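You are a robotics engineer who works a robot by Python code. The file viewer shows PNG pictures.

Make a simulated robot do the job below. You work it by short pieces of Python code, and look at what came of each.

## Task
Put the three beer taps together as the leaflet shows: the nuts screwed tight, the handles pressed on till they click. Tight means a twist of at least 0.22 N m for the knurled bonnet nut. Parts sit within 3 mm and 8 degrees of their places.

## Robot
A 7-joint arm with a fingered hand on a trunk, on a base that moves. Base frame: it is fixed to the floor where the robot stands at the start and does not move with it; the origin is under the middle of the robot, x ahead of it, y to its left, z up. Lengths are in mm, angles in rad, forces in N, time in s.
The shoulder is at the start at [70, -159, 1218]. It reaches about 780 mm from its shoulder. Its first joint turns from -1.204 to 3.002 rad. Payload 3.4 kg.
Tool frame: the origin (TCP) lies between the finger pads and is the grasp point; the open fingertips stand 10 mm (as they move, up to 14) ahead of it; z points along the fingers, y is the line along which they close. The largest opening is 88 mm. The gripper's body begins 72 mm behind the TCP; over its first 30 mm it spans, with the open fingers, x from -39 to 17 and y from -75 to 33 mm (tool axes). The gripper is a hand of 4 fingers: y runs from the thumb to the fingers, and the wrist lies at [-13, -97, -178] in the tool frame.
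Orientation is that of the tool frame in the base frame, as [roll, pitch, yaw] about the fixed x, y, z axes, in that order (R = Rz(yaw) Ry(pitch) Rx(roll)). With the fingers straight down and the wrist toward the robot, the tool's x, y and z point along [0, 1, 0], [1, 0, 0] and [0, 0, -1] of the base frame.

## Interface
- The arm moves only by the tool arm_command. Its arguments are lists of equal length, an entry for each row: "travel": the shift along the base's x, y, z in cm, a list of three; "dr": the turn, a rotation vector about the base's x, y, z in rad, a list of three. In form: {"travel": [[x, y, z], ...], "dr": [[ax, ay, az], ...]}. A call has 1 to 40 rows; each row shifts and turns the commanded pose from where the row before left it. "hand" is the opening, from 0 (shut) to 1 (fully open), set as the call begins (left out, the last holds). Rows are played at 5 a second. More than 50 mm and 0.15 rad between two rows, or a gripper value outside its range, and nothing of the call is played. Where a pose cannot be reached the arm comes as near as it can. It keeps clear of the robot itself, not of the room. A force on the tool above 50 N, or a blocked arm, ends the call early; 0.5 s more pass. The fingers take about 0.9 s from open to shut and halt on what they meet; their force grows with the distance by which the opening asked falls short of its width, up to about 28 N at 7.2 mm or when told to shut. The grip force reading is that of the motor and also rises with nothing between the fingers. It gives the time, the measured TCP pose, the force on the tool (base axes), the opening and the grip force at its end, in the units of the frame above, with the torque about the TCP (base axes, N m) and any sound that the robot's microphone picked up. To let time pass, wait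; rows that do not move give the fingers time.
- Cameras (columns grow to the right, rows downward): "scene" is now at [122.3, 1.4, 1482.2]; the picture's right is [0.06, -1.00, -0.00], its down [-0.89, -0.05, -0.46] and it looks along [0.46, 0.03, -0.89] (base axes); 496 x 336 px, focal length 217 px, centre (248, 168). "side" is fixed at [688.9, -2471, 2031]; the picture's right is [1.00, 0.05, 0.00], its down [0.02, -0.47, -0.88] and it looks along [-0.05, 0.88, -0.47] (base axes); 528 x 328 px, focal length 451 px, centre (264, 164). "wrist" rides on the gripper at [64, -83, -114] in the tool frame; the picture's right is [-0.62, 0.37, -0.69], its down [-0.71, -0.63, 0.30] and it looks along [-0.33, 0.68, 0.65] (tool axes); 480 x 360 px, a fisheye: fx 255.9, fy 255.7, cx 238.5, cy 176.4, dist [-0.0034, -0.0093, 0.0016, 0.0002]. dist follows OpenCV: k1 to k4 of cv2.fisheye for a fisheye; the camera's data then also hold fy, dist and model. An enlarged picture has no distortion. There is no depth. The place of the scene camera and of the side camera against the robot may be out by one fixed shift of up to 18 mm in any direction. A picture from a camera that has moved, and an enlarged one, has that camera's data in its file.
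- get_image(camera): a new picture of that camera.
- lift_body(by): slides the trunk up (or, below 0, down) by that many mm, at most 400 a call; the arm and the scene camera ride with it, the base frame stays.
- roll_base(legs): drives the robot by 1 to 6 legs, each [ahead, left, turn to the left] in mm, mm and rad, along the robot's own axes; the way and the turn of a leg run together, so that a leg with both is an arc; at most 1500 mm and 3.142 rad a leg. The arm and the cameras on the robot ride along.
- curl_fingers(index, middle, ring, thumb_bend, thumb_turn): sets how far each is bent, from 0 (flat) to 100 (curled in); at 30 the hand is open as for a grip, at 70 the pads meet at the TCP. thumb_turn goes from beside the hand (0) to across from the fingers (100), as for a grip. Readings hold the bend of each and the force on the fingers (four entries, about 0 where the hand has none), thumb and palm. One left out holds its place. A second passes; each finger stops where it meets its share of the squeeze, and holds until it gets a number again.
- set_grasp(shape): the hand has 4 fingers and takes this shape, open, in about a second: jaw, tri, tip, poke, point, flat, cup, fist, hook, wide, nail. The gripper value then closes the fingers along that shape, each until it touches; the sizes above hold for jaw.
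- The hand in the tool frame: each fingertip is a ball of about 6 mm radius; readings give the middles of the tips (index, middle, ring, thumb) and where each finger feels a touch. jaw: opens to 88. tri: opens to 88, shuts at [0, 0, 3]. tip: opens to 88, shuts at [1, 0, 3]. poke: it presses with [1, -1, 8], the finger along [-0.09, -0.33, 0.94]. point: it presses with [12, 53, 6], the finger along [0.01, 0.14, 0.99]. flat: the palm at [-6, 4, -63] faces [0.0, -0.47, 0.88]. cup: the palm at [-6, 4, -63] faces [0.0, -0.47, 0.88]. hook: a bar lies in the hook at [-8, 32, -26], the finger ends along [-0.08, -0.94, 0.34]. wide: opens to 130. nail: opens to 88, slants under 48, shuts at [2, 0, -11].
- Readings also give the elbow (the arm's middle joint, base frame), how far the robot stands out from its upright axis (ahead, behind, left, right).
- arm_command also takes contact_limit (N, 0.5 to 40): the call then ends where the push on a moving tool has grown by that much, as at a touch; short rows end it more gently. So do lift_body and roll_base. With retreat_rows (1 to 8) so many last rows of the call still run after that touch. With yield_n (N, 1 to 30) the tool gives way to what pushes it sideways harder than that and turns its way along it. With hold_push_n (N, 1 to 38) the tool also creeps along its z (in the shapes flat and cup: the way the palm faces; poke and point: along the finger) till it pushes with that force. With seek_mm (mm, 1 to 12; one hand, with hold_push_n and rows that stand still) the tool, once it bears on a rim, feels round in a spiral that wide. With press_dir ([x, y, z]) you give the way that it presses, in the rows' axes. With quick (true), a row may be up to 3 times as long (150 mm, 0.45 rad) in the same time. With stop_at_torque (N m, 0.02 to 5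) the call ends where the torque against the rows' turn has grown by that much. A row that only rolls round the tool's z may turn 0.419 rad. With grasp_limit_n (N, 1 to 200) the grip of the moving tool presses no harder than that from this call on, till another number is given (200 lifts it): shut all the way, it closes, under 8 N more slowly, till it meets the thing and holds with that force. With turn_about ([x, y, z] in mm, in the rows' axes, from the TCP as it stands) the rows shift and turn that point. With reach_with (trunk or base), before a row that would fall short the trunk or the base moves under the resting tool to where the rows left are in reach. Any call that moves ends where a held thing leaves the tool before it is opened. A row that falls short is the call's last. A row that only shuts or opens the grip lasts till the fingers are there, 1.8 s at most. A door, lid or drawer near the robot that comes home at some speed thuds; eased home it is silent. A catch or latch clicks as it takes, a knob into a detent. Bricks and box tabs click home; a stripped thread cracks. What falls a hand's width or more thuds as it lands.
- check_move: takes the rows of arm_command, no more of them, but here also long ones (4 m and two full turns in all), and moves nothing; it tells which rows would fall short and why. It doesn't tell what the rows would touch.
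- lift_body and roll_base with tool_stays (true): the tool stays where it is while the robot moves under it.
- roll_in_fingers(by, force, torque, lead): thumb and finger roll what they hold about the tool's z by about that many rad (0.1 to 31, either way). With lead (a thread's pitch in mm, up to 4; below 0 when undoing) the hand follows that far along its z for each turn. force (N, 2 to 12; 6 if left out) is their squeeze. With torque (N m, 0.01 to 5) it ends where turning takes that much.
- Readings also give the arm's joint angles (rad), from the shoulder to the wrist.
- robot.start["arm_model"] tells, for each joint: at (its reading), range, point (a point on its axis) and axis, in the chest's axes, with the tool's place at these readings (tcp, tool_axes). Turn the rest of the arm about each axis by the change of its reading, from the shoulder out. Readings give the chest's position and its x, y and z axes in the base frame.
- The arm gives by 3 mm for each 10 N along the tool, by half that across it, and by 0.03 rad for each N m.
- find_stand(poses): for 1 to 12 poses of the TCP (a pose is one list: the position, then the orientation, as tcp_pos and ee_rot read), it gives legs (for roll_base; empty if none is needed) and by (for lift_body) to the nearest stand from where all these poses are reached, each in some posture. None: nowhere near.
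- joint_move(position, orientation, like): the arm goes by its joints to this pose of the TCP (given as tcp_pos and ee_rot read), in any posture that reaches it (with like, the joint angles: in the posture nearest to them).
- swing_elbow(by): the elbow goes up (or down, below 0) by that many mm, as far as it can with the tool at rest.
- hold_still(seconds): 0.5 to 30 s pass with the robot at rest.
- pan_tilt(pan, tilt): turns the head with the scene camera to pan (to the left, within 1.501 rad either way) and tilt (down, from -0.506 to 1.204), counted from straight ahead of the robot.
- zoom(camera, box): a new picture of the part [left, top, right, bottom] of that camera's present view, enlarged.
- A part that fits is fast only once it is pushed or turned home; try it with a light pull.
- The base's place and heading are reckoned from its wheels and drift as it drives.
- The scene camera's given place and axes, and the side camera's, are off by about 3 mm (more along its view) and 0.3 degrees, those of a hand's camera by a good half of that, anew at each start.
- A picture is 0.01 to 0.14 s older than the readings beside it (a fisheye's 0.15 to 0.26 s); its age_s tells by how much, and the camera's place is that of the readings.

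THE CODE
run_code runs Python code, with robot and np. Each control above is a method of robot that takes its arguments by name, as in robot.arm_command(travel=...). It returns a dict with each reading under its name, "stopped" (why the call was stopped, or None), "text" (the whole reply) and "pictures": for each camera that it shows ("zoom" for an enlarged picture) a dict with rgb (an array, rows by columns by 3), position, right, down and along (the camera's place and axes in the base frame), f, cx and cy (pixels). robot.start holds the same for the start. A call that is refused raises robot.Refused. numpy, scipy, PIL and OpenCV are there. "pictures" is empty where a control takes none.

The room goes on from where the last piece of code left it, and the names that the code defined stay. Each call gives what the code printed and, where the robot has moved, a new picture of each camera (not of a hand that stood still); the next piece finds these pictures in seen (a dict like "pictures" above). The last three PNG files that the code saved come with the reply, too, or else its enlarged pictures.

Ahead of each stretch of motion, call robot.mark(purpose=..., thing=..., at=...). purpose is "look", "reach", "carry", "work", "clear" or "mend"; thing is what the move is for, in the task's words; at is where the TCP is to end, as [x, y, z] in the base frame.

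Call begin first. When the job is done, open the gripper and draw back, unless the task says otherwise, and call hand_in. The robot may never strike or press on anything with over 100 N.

Request:
begin()

```text
The code runs in /workdir/runs/start0.
time_s: 0.0
tcp_pos: [327.8, -518.3, 1088.4]
ee_rot: [3.141, 0.001, 1.572]
contact_force: [0.9, 0.3, -0.5]
wrist_torque: [-0.01, -0.02, -0.01]
opening: 87.8
finger_force: 0.0
shape: jaw
bend: [30.0, 30.0, 30.0, 30.0, 97.0]
finger forces: [0.0, 0.1, 0.0, 0.0, 0.0, 0.1]
fingertips: [[4.3, 49.4, 1.8], [-8.9, 50.1, 4.1], [-23.5, 50.0, 1.4], [-0.4, -50.8, 1.9]]
joint angles: [2.524, 0.344, -1.248, 1.766, -1.796, 1.107, 1.129]
elbow: [225.3, -277.5, 1418.8]
trunk travel left (down, up): [-840.0, 0.0]
robot x, y, heading: [-2.7, 0.6, 0.002]
stands out: [392.0, 225.0, 222.0, 580.0]
chest position: [0.1, -1.9, 1217.4]
chest axes: [[1.0, 0.0, -0.0002], [0.0, 1.0, 0.0017], [0.0002, -0.0017, 1.0]]
head pan, tilt: [0.056, 1.091]
at 0 s; pictures: scene, wrist, side
```

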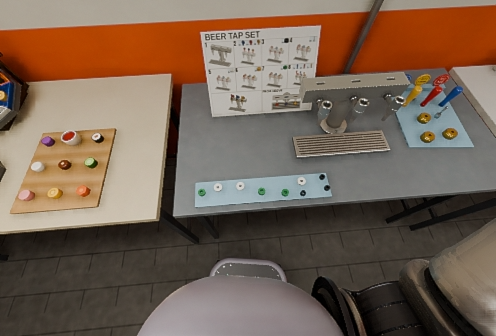

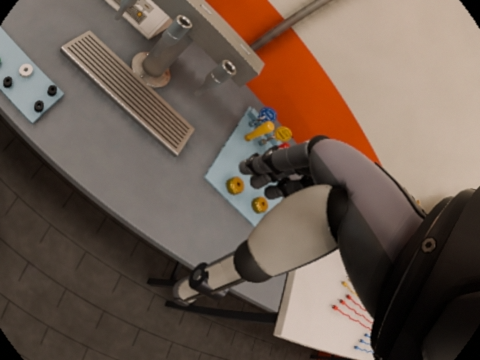

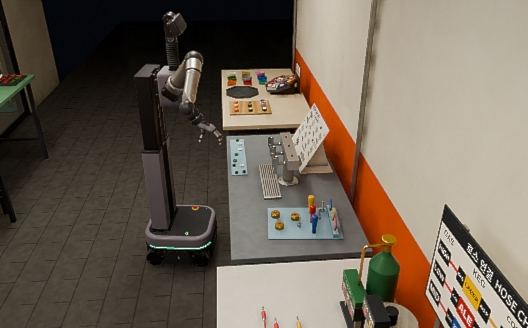

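```python
import numpy as np
from PIL import Image
print(robot.start.keys())
for k,v in robot.start['pictures'].items():
    print(k,{a:b for a,b in v.items() if a!='rgb'})
print(robot.start['arm_model'])
def save(p,name,scale=1):
    im=Image.fromarray(p['rgb'])
    if scale!=1: im=im.resize((int(im.width*scale),int(im.height*scale)),Image.LANCZOS)
    im.save(name)
r=robot.zoom(camera='scene',box=[195,20,330,120]); p=r['pictures']['zoom']; print(p['rgb'].shape, {a:b for a,b in p.items() if a!='rgb'}); save(p,'a.png')
r=robot.zoom(camera='scene',box=[190,160,340,220]); p=r['pictures']['zoom']; print(p['rgb'].shape); save(p,'b.png')
r=robot.zoom(camera='scene',box=[380,60,490,160]); p=r['pictures']['zoom']; print(p['rgb'].shape); save(p,'c.png')
```

```text
dict_keys(['stopped', 'text', 'time_s', 'tcp_pos', 'ee_rot', 'contact_force', 'wrist_torque', 'opening', 'finger_force', 'shape', 'bend', 'finger forces', 'fingertips', 'joint angles', 'elbow', 'trunk travel left (down, up)', 'robot x, y, heading', 'stands out', 'chest position', 'chest axes', 'head pan, tilt', 'pictures', 'arm_model'])
scene {'position': array([1.2230e+02, 1.4000e+00, 1.4822e+03]), 'right': array([ 0.0551, -0.9985, -0.0017]), 'down': array([-0.8859, -0.0481, -0.4614]), 'along': array([ 0.4606,  0.0269, -0.8872]), 'f': 217.0, 'cx': 248.0, 'cy': 168.0, 'age_s': 0.029}
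wrist {'position': array([ 245. , -454.6, 1202.8]), 'right': array([ 0.3697, -0.6191,  0.6929]), 'down': array([-0.6285, -0.7159, -0.3042]), 'along': array([ 0.6844, -0.323 , -0.6537]), 'f': 255.9, 'cx': 238.5, 'cy': 176.4, 'fy': 255.7, 'dist': array([-0.0034, -0.0093,  0.0016,  0.0002]), 'model': 'fisheye', 'age_s': 0.247}
side {'position': array([  688.9, -2471. ,  2031. ]), 'right': array([0.9987, 0.0515, 0.    ]), 'down': array([ 0.0244, -0.4728, -0.8809]), 'along': array([-0.0454,  0.8797, -0.4734]), 'f': 450.6, 'cx': 264.0, 'cy': 164.0, 'age_s': 0.035}
{'at': [2.52305, 0.34418, -1.24791, 1.76592, -1.79612, 1.10741, 1.12993], 'range': [[-1.15192, 2.96706], [-0.40143, 2.56563], [-2.56563, 2.56563], [0.03491, 2.51327], [-2.86234, 2.86234], [-2.00713, 2.00713], [-3.00197, 3.00197]], 'point': [[69.7, -90.1, 0.4], [69.7, -156.7, 0.6], [115.5, -184.9, 65.0], [224.5, -276.3, 202.6], [237.0, -366.5, 167.1], [230.2, -527.8, 51.1], [263.3, -527.9, 7.2]], 'axis': [[0.0, -1.0, 0.0017], [0.8148, -0.001, -0.5797], [0.5457, -0.3361, 0.7676], [0.8348, 0.2979, -0.4631], [-0.0342, -0.8114, -0.5835], [0.7221, -0.4237, 0.5468], [0.6028, -0.0025, -0.7979]], 'slides': [False, False, False, False, False, False, False], 'tcp': [327.2, -515.8, -126.7], 'tool_axes': [[-0.0011, 1.0, -0.0039], [1.0, 0.0011, 0.0012], [0.0012, -0.0039, -1.0]]}
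(336, 496, 3) {'position': array([1.2230e+02, 1.4000e+00, 1.4822e+03]), 'right': array([ 0.0551, -0.9985, -0.0017]), 'down': array([-0.8859, -0.0481, -0.4614]), 'along': array([ 0.4606,  0.0269, -0.8872]), 'f': 729.2, 'cx': 199.3, 'cy': 497.3, 'age_s': 0.029}
(336, 496, 3)
(336, 496, 3)
at 0 s; pictures: a.png, b.png, c.png
```

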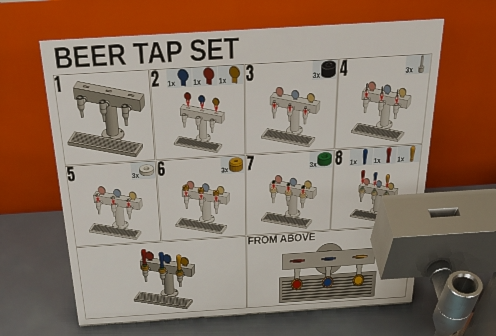

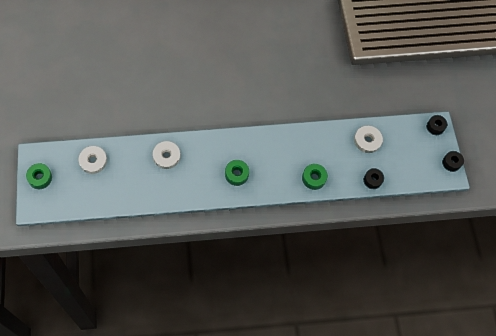

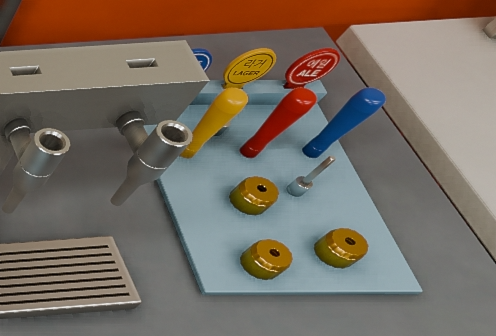

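```python
def Z(cam,box,name=None,scale=2):
    r=robot.zoom(camera=cam,box=box); p=r['pictures']['zoom']
    if name: save(p,name,scale)
    return p
Z('scene',[198,36,264,81],'a.png')
Z('scene',[258,32,324,77],'b.png')
Z('scene',[203,65,269,110],'c.png')
```

```text
at 0 s; pictures: a.png, b.png, c.png
```

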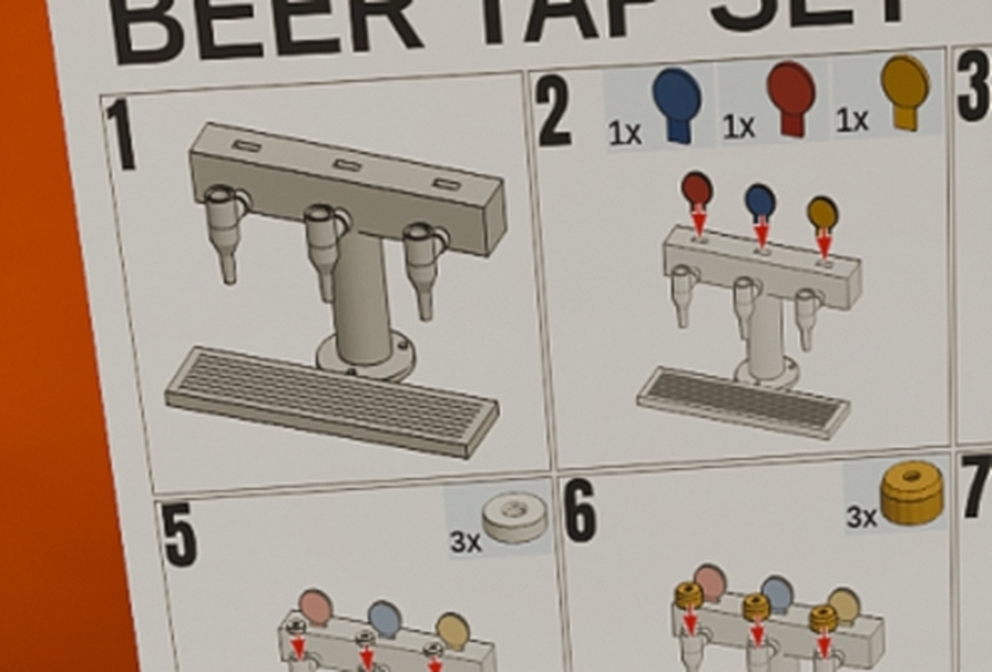

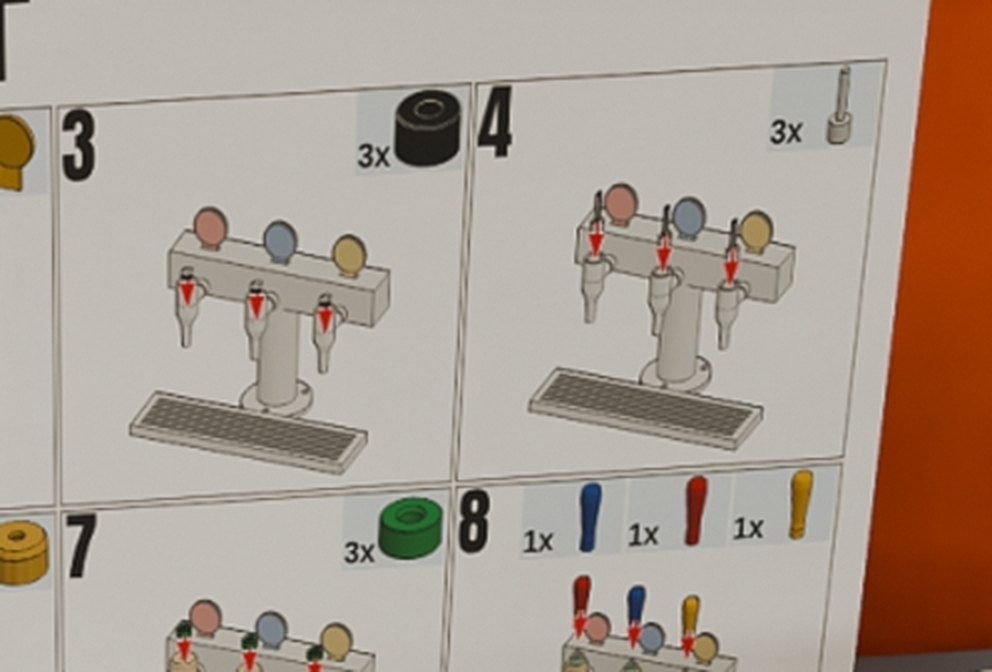

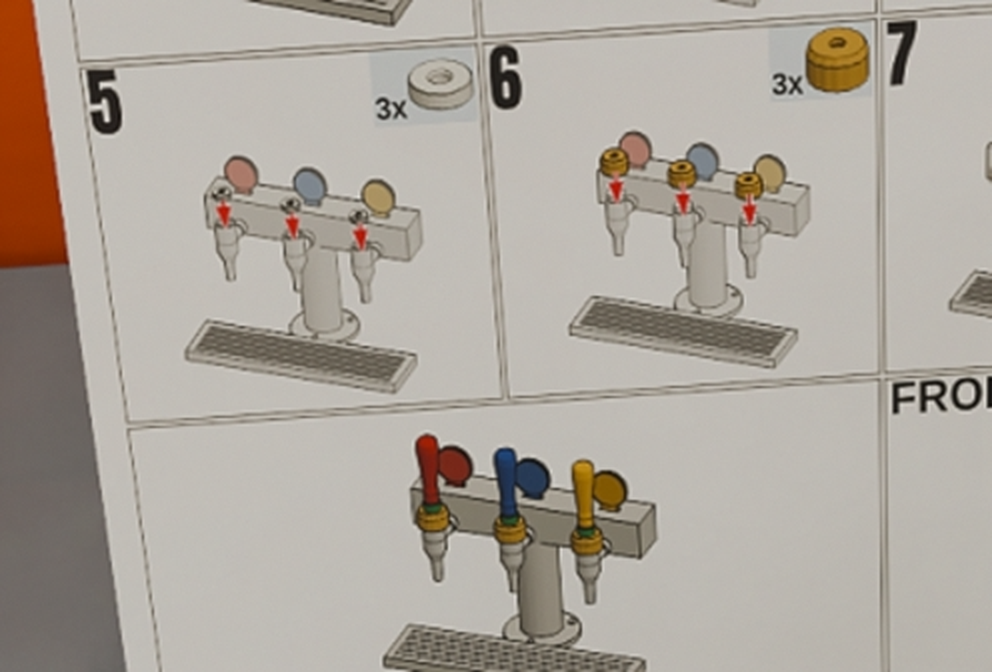

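```python
Z('scene',[255,62,321,107],'a.png')
Z('side',[258,180,350,245],'b.png')
Z('side',[220,120,330,200],'c.png')
```

```text
at 0 s; pictures: a.png, b.png, c.png
```

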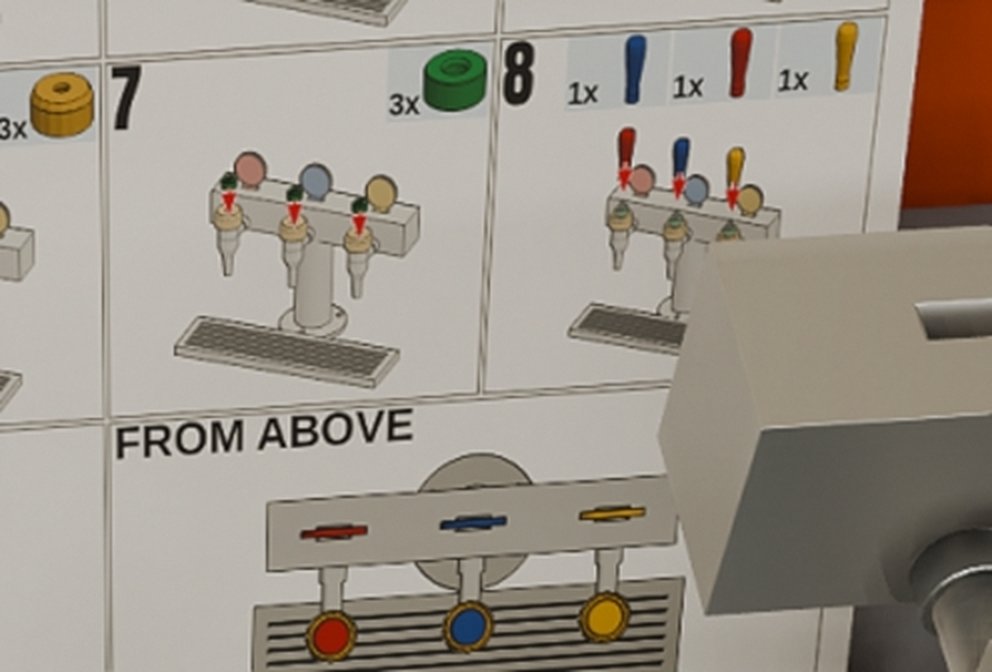

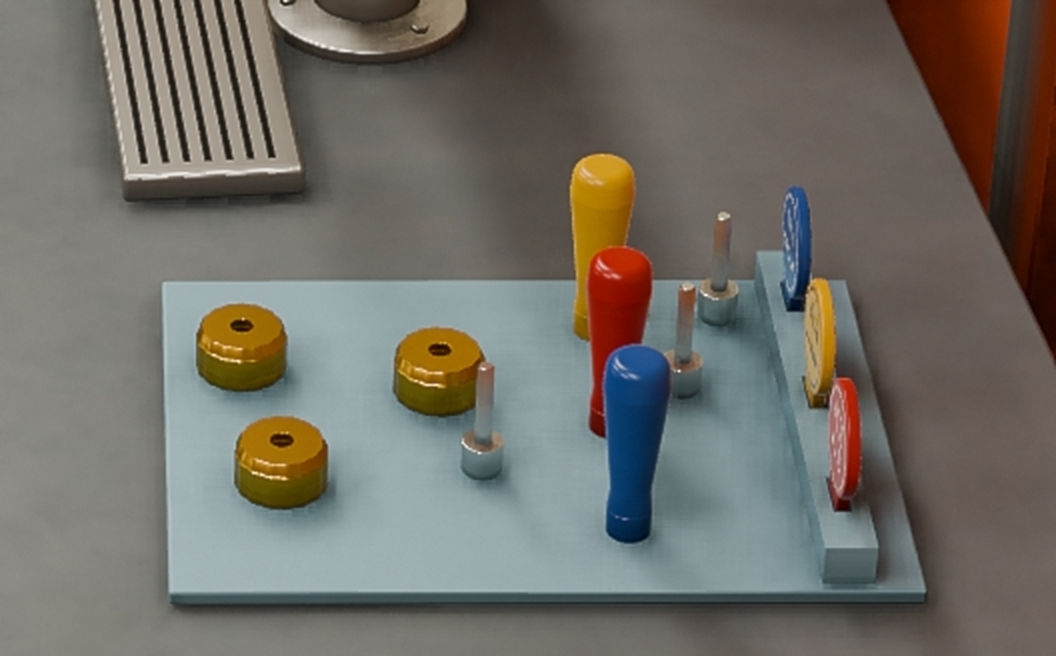

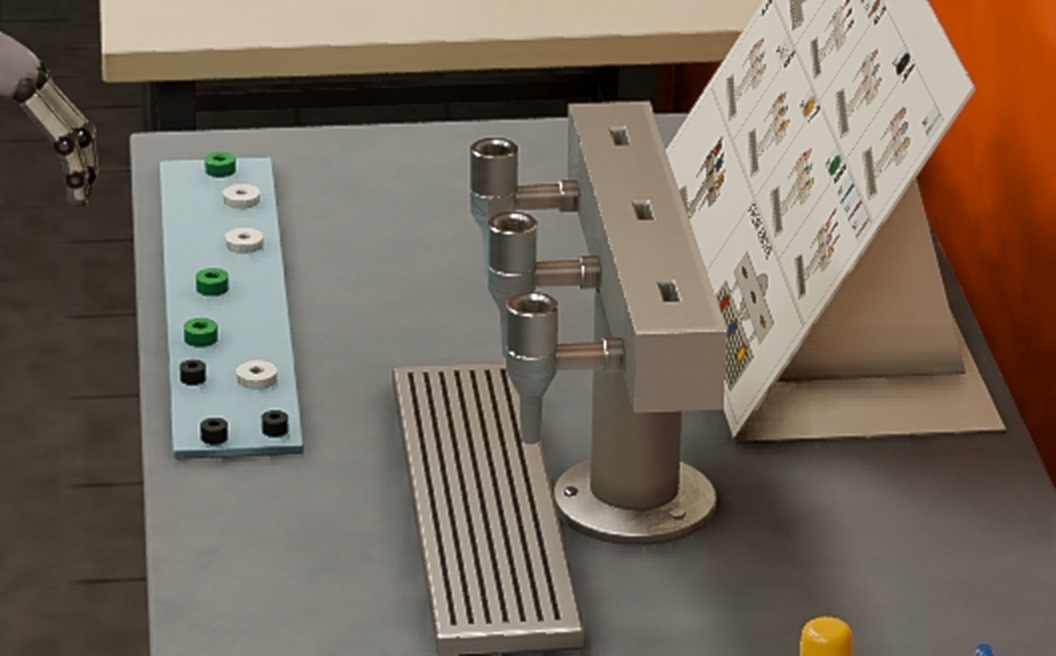

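```python
import cv2, time
from scipy.spatial.transform import Rotation as Rot
from scipy.optimize import least_squares
from PIL import ImageDraw
np.set_printoptions(precision=2,suppress=True,linewidth=160)
def axes(p):
    R=np.array([p['right'],p['down'],p['along']],float)
    u,s,vt=np.linalg.svd(R); return u@vt
def ray(p,u,v):
    R=axes(p)
    if p.get('model')=='fisheye':
        K=np.array([[p['f'],0,p['cx']],[0,p['fy'],p['cy']],[0,0,1]])
        q=cv2.fisheye.undistortPoints(np.array([[[u,v]]],float),K,np.array(p['dist']))[0,0]
        d=np.array([q[0],q[1],1])
    else: d=np.array([(u-p['cx'])/p['f'],(v-p['cy'])/p['f'],1])
    d=R.T@d; return np.array(p['position'],float),d/np.linalg.norm(d)
def proj(p,X):
    X=np.atleast_2d(np.array(X,float)); c=(X-p['position'])@axes(p).T
    if p.get('model')=='fisheye':
        r=np.hypot(c[:,0],c[:,1]); th=np.arctan2(r,c[:,2]); k=p['dist']
        td=th*(1+k[0]*th**2+k[1]*th**4+k[2]*th**6+k[3]*th**8)
        o=np.c_[p['f']*td*c[:,0]/r+p['cx'],p['fy']*td*c[:,1]/r+p['cy']]
    else: o=np.c_[p['f']*c[:,0]/c[:,2]+p['cx'],p['f']*c[:,1]/c[:,2]+p['cy']]
    return o if len(o)>1 else o[0]
def tri(rays):
    A=np.zeros((3,3));b=np.zeros(3)
    for o,d in rays:
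        M=np.eye(3)-np.outer(d,d);A+=M;b+=M@o
    X=np.linalg.solve(A,b)
    return X,[round(float(np.linalg.norm(np.cross(X-o,d))),2) for o,d in rays]
def onz(p,u,v,z):
    o,d=ray(p,u,v); return o+d*(z-o[2])/d[2]
P={}
P['sc_tow']=Z('scene',[315,62,415,130],'a.png')
P['sd_tow']=Z('side',[245,125,333,180],'b.png')
P['wr_tow']=Z('wrist',[110,0,270,120],'c.png')
for k in P: print(k,P[k]['rgb'].shape,{a:b for a,b in P[k].items() if a!='rgb'})
```

```text
sc_tow (336, 496, 3) {'position': array([ 122.3,    1.4, 1482.2]), 'right': array([ 0.06, -1.  , -0.  ]), 'down': array([-0.89, -0.05, -0.46]), 'along': array([ 0.46,  0.03, -0.89]), 'f': 1072.4, 'cx': -330.1, 'cy': 523.8, 'age_s': 0.029}
sd_tow (328, 528, 3) {'position': array([  688.9, -2471. ,  2031. ]), 'right': array([1.  , 0.05, 0.  ]), 'down': array([ 0.02, -0.47, -0.88]), 'along': array([-0.05,  0.88, -0.47]), 'f': 2687.1, 'cx': 114.9, 'cy': 232.6, 'age_s': 0.035}
wr_tow (480, 480, 3) {'position': array([ 245. , -454.6, 1202.8]), 'right': array([ 0.37, -0.62,  0.69]), 'down': array([-0.63, -0.72, -0.3 ]), 'along': array([ 0.68, -0.32, -0.65]), 'f': 577.4, 'cx': 393.7, 'cy': 575.4, 'age_s': 0.247}
at 0 s; pictures: a.png, b.png, c.png
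```

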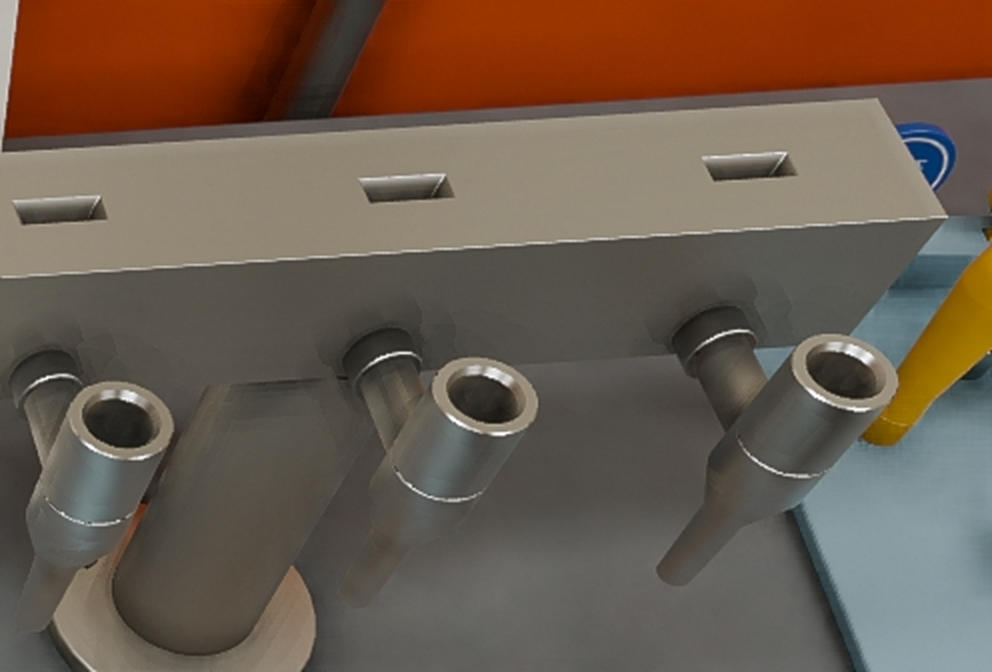

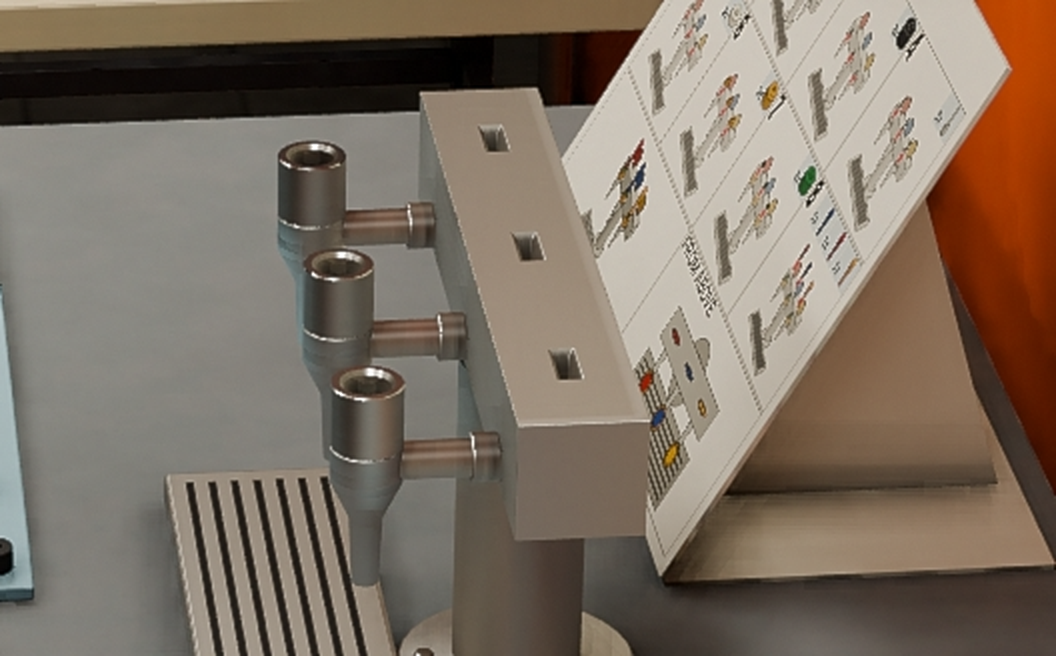

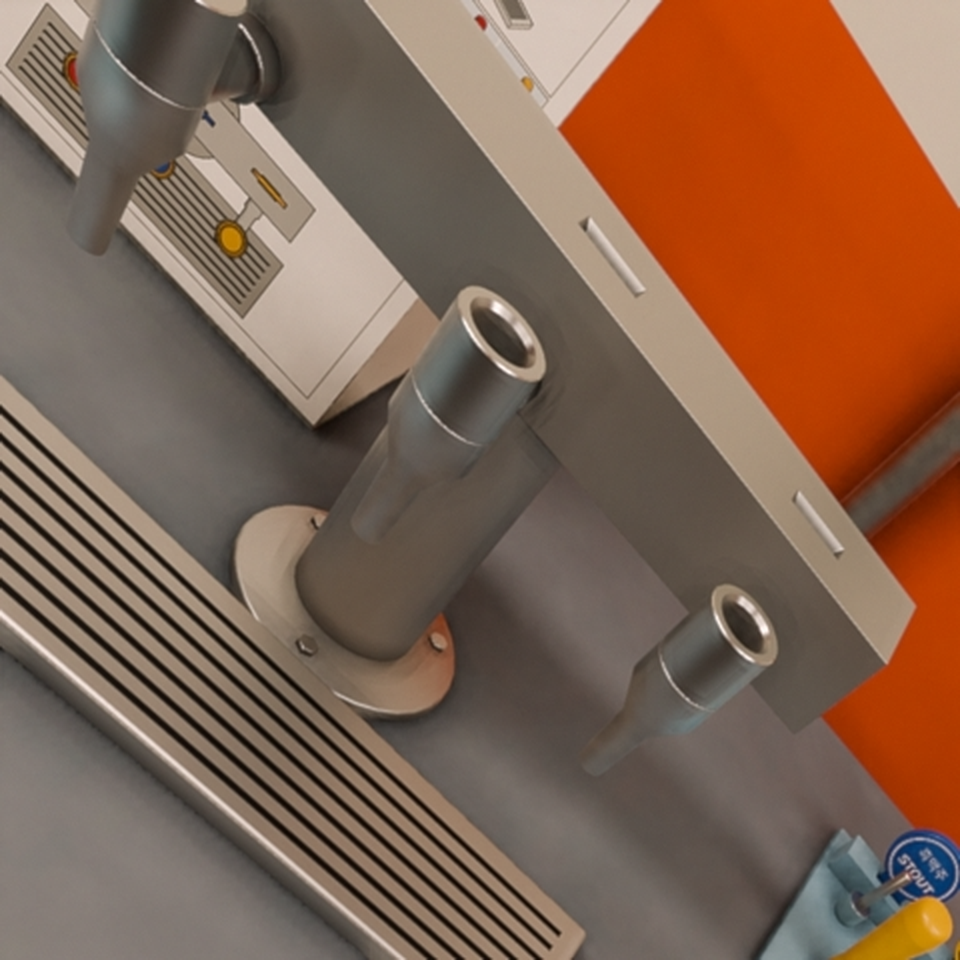

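```python
def R2(k,u,v,s=2): return ray(P[k],u/s,v/s)
F={'tapL':dict(sc_tow=(121,421),sd_tow=(312,156)),
'tapM':dict(sc_tow=(485,397),sd_tow=(339,264),wr_tow=(501,333)),
'tapR':dict(sc_tow=(844,373),sd_tow=(368,382),wr_tow=(744,625)),
'slotL':dict(sc_tow=(60,210),sd_tow=(494,138)),
'slotM':dict(sc_tow=(407,188),sd_tow=(528,246),wr_tow=(613,256)),
'slotR':dict(sc_tow=(750,166),sd_tow=(565,364),wr_tow=(819,523)),
'cFR':dict(sc_tow=(947,216),sd_tow=(518,424),wr_tow=(886,662)),
'cBR':dict(sc_tow=(878,98),sd_tow=(648,420),wr_tow=(915,607)),
}
for n,f in F.items():
    print(n,'sc+sd',*tri([R2(k,*uv) for k,uv in f.items() if k!='wr_tow']))
    if 'wr_tow' in f:
        print('   sc+wr',*tri([R2(k,*uv) for k,uv in f.items() if k!='sd_tow']),'  sd+wr',*tri([R2(k,*uv) for k,uv in f.items() if k!='sc_tow']))
P['sc_mat']=Z('scene',[392,66,478,152],'a.png')
P['sd_mat']=Z('side',[262,187,350,243],'b.png')
P['wr_mat']=Z('wrist',[200,100,305,230],'c.png')
```

```text
tapL sc+sd [ 611.95 -213.47  981.03] [1.89, 1.89]
tapM sc+sd [ 628.08 -327.57  981.41] [1.57, 1.57]
   sc+wr [ 632.67 -329.36  976.74] [1.69, 1.69]   sd+wr [ 626.42 -330.12  980.04] [1.42, 1.42]
tapR sc+sd [ 644.17 -441.58  981.68] [1.45, 1.45]
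   sc+wr [ 648.94 -444.29  976.45] [2.04, 2.04]   sd+wr [ 642.32 -443.04  979.73] [1.66, 1.66]
slotL sc+sd [ 696.09 -201.29  987.11] [2.4, 2.4]
slotM sc+sd [ 712.18 -315.53  987.29] [2.4, 2.4]
   sc+wr [ 718.89 -317.31  982.56] [1.73, 1.73]   sd+wr [ 710.19 -318.66  985.85] [1.0, 1.0]
slotR sc+sd [ 728.33 -429.88  987.41] [2.49, 2.49]
   sc+wr [ 734.72 -432.14  982.96] [1.98, 1.98]   sd+wr [ 726.27 -431.44  985.51] [0.72, 0.72]
cFR sc+sd [ 708.28 -487.5   987.91] [2.01, 2.01]
   sc+wr [ 714.17 -490.3   982.67] [2.39, 2.39]   sd+wr [ 706.22 -488.21  985.38] [1.35, 1.35]
cBR sc+sd [ 762.81 -480.22  988.02] [2.65, 2.65]
   sc+wr [ 770.92 -483.62  981.98] [2.67, 2.67]   sd+wr [ 760.42 -481.41  985.13] [1.35, 1.35]
at 0 s; pictures: a.png, b.png, c.png
```

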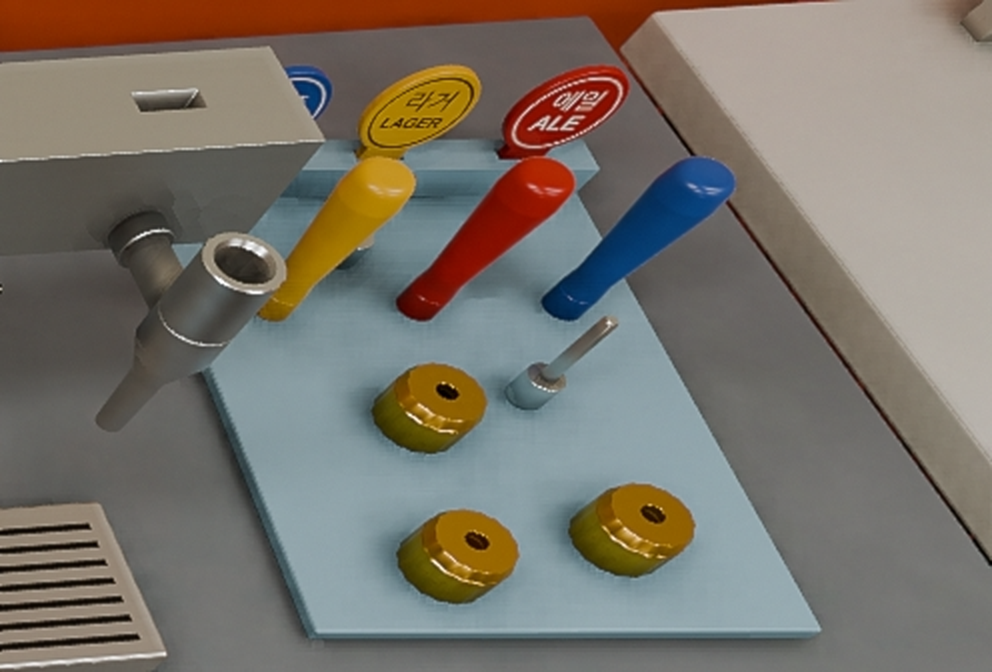

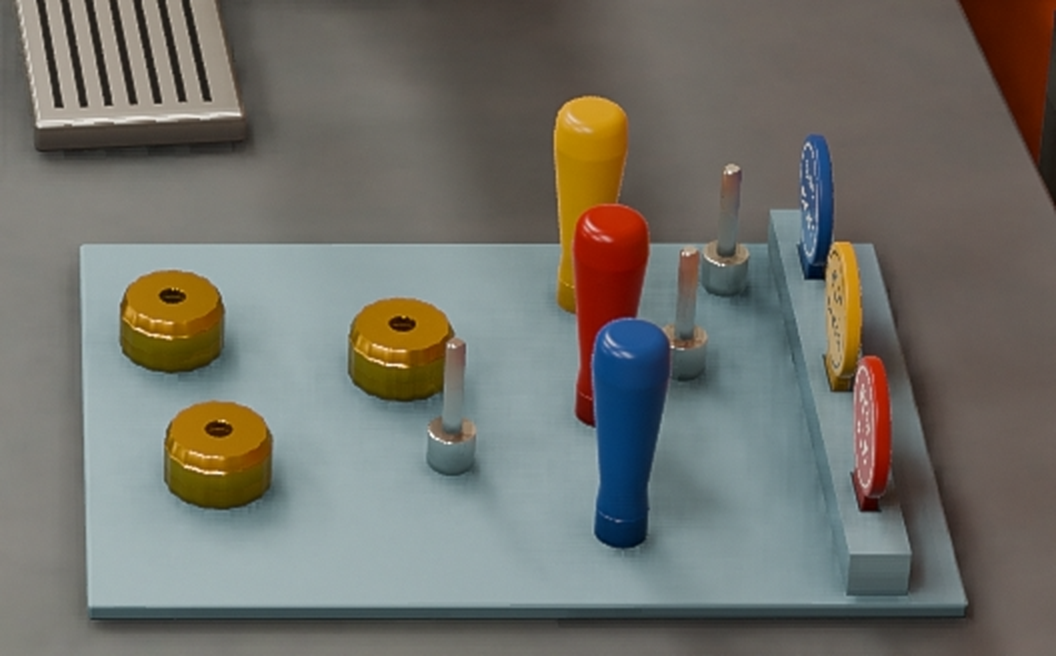

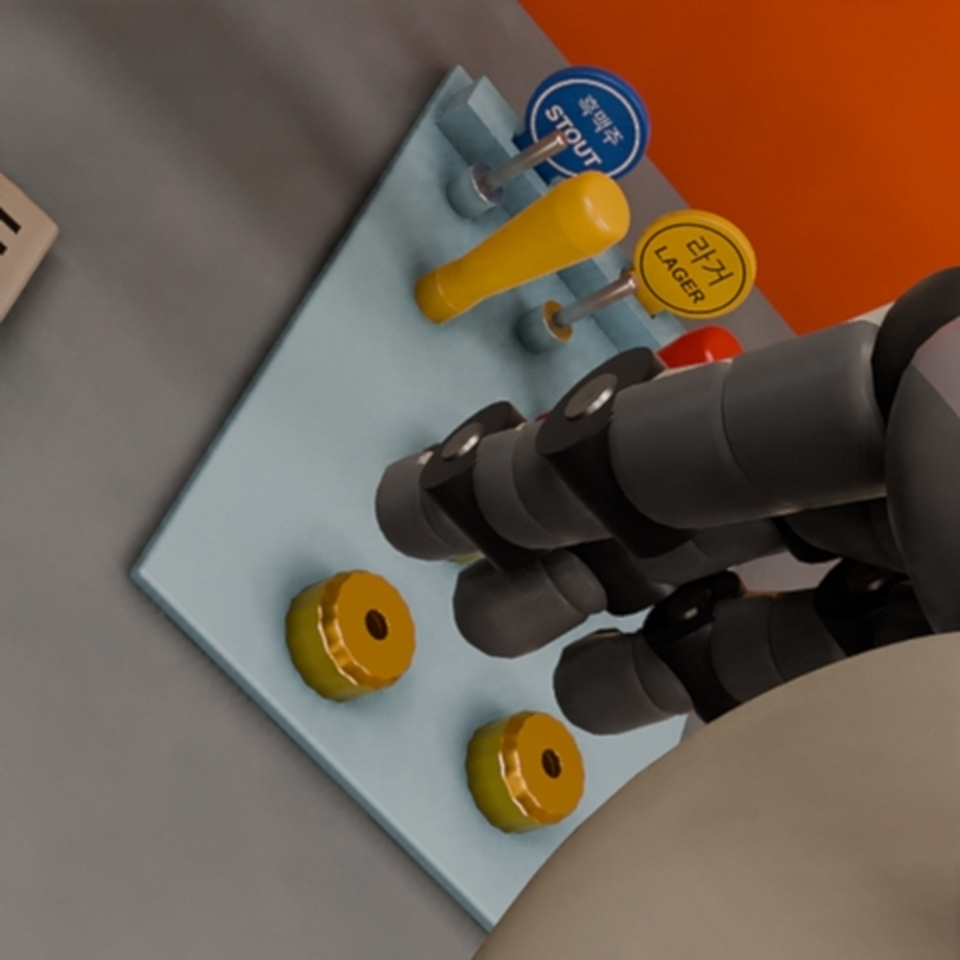

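```python
F2={'nutA':dict(sc_mat=(478,541),sd_mat=(173,296),wr_mat=(376,624)),
'nutB':dict(sc_mat=(652,514),sd_mat=(218,429),wr_mat=(551,763)),
'nutC':dict(sc_mat=(447,391),sd_mat=(402,324)),
'levA':dict(sc_mat=(611,321),sd_mat=(456,342)),
'levB':dict(sd_mat=(689,252),wr_mat=(634,283)),
'levC':dict(sd_mat=(732,169),wr_mat=(562,138)),
'hY':dict(sc_mat=(386,177),sd_mat=(592,112),wr_mat=(604,203)),
'hR':dict(sc_mat=(547,176),sd_mat=(612,221)),
'hB':dict(sc_mat=(707,176),sd_mat=(632,336)),
'bY':dict(sc_mat=(420,113),sd_mat=(839,310),wr_mat=(693,268)),
'bR':dict(sc_mat=(566,112),sd_mat=(867,428)),
'bB':dict(sd_mat=(811,200),wr_mat=(586,128)),
'matNL':dict(sc_mat=(311,632),sd_mat=(80,245),wr_mat=(135,573)),
'matNR':dict(sc_mat=(821,630),sd_mat=(89,606)),
'matFL':dict(sd_mat=(873,244),wr_mat=(459,66)),
}
for n,f in F2.items():
    ks=list(f)
    import itertools
    for a,b in itertools.combinations(ks,2):
        print(n,a[:2],b[:2],*tri([R2(a,*f[a]),R2(b,*f[b])]))
P['sc_l1']=Z('scene',[190,165,272,220],'a.png')
P['sc_l2']=Z('scene',[254,158,336,213],'b.png')
P['sd_l']=Z('side',[205,130,293,185],'c.png')
```

```text
nutA sc sd [ 653.95 -668.56  799.72] [1.85, 1.85]
nutA sc wr [ 654.71 -668.    798.08] [2.3, 2.3]
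nutA sd wr [ 652.29 -666.78  797.4 ] [0.0, 0.0]
nutB sc sd [ 674.79 -759.88  799.66] [2.29, 2.29]
nutB sc wr [ 676.98 -760.39  796.77] [2.5, 2.5]
nutB sd wr [ 672.96 -757.86  797.05] [0.27, 0.27]
nutC sc sd [ 748.37 -683.38  800.06] [2.63, 2.63]
levA sc sd [ 767.5  -745.32  834.69] [2.17, 2.17]
levB sd wr [ 861.16 -674.89  831.47] [0.33, 0.33]
levC sd wr [ 882.47 -612.98  832.03] [0.31, 0.31]
hY sc sd [ 823.93 -627.72  869.34] [2.2, 2.2]
hY sc wr [ 830.04 -630.8   863.3 ] [2.96, 2.96]
hY sd wr [ 821.81 -626.87  866.1 ] [1.05, 1.05]
hR sc sd [ 828.65 -708.22  869.46] [2.31, 2.31]
hB sc sd [ 832.75 -787.91  869.64] [2.28, 2.28]
bY sc sd [ 921.82 -703.91  827.61] [2.73, 2.73]
bY sc wr [ 928.21 -706.49  822.33] [3.01, 3.01]
bY sd wr [ 919.96 -702.39  824.13] [0.26, 0.26]
bR sc sd [ 926.33 -783.77  827.7 ] [3.04, 3.04]
bB sd wr [ 915.07 -622.95  824.7 ] [0.07, 0.07]
matNL sc sd [ 613.08 -593.62  773.58] [2.5, 2.5]
matNL sc wr [ 618.13 -597.78  766.63] [2.25, 2.25]
matNL sd wr [ 610.59 -594.77  772.65] [0.38, 0.38]
matNR sc sd [ 627.31 -843.98  775.04] [2.12, 2.12]
matFL sd wr [ 948.34 -577.3   773.3 ] [0.11, 0.11]
at 0 s; pictures: a.png, b.png, c.png
```

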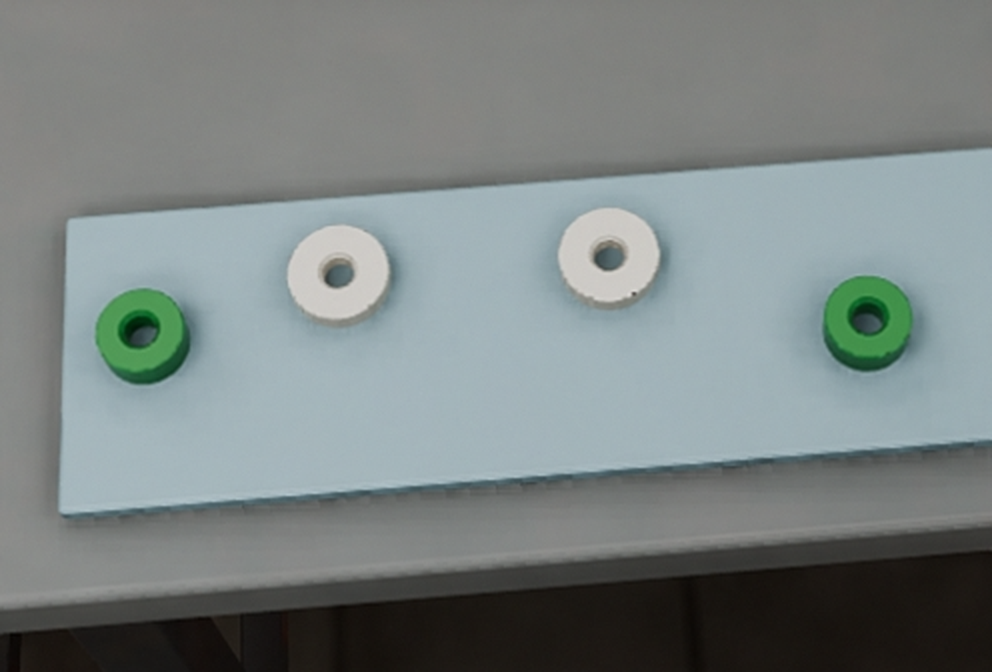

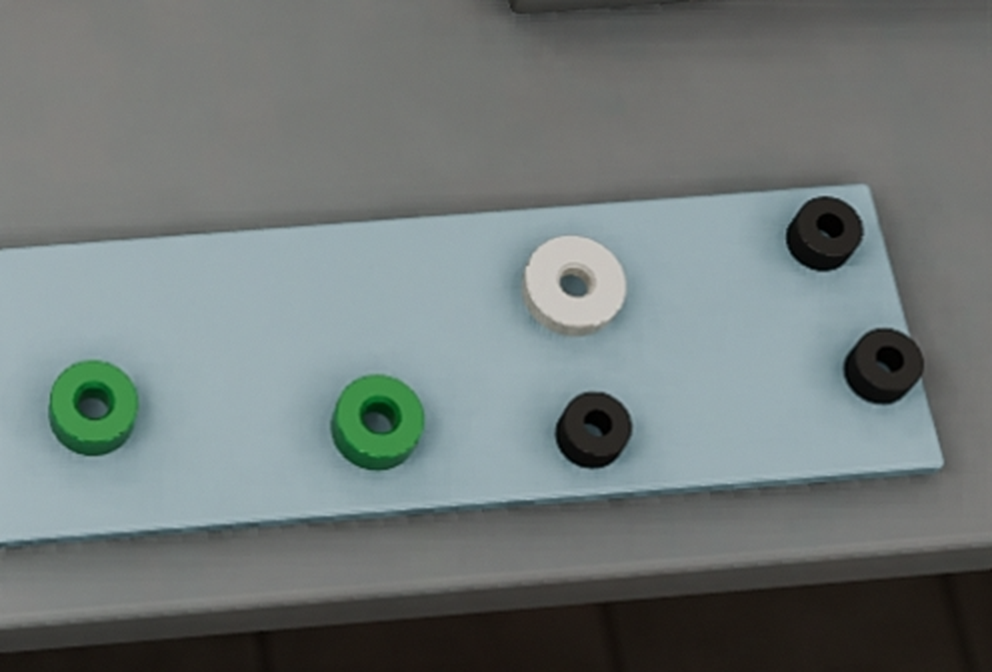

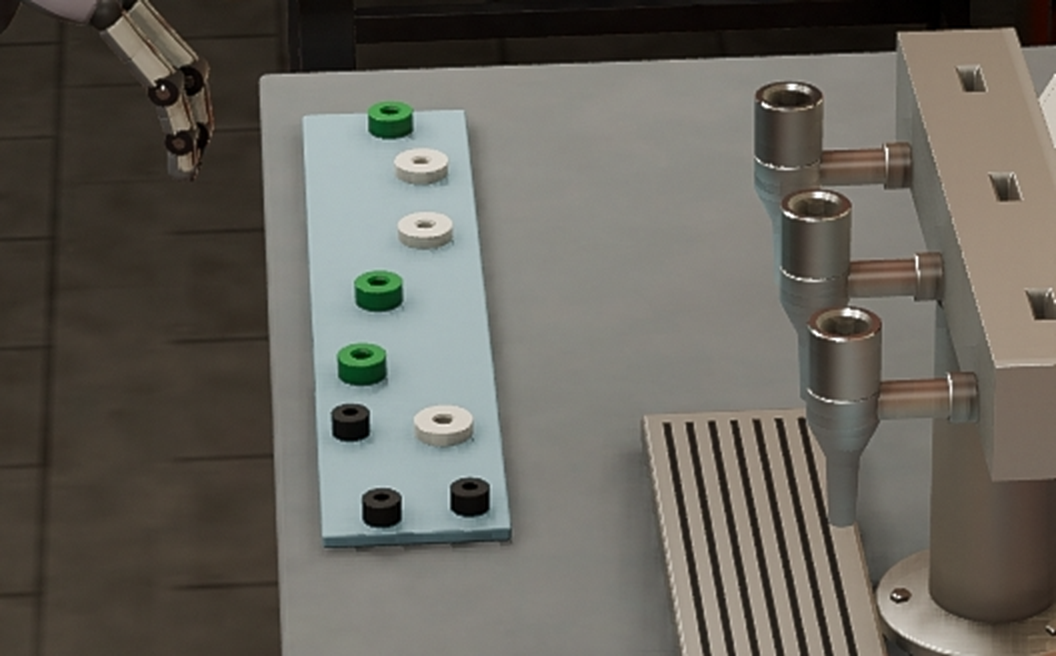

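```python
F3={'g1':dict(sc_l1=(140,331),sd_l=(391,111)),
'w1':dict(sc_l1=(338,271),sd_l=(421,160)),
'w2':dict(sc_l1=(609,254),sd_l=(425,224)),
'g2':dict(sc_l1=(869,315),sd_l=(379,281)),
'g3':dict(sc_l2=(380,414),sd_l=(362,355)),
'w3':dict(sc_l2=(577,281),sd_l=(443,419)),
'k1':dict(sc_l2=(598,422),sd_l=(350,413)),
'k2':dict(sc_l2=(890,359),sd_l=(382,498)),
'k3':dict(sc_l2=(830,225),sd_l=(470,487)),
}
for n,f in F3.items():
    print(n,*tri([R2(k,*uv) for k,uv in f.items()]))
P['wr_l']=Z('wrist',[0,50,80,130],'a.png')
P['wr_f']=Z('wrist',[150,130,330,310],'b.png')
P['sd_h']=Z('side',[170,85,258,150],'c.png')
```

```text
g1 [381.12 175.51 785.31] [1.54, 1.54]
w1 [403.16 122.15 782.07] [2.03, 2.03]
w2 [412.79  44.87 782.08] [1.89, 1.89]
g2 [396.58 -30.18 786.1 ] [1.8, 1.8]
g3 [ 396.7  -110.77  785.61] [1.91, 1.91]
w3 [ 442.6  -169.5   782.34] [1.8, 1.8]
k1 [ 397.52 -172.06  785.77] [1.96, 1.96]
k2 [ 421.69 -256.31  785.82] [1.54, 1.54]
k3 [ 462.75 -243.53  786.12] [1.93, 1.93]
at 0 s; pictures: a.png, b.png, c.png
```

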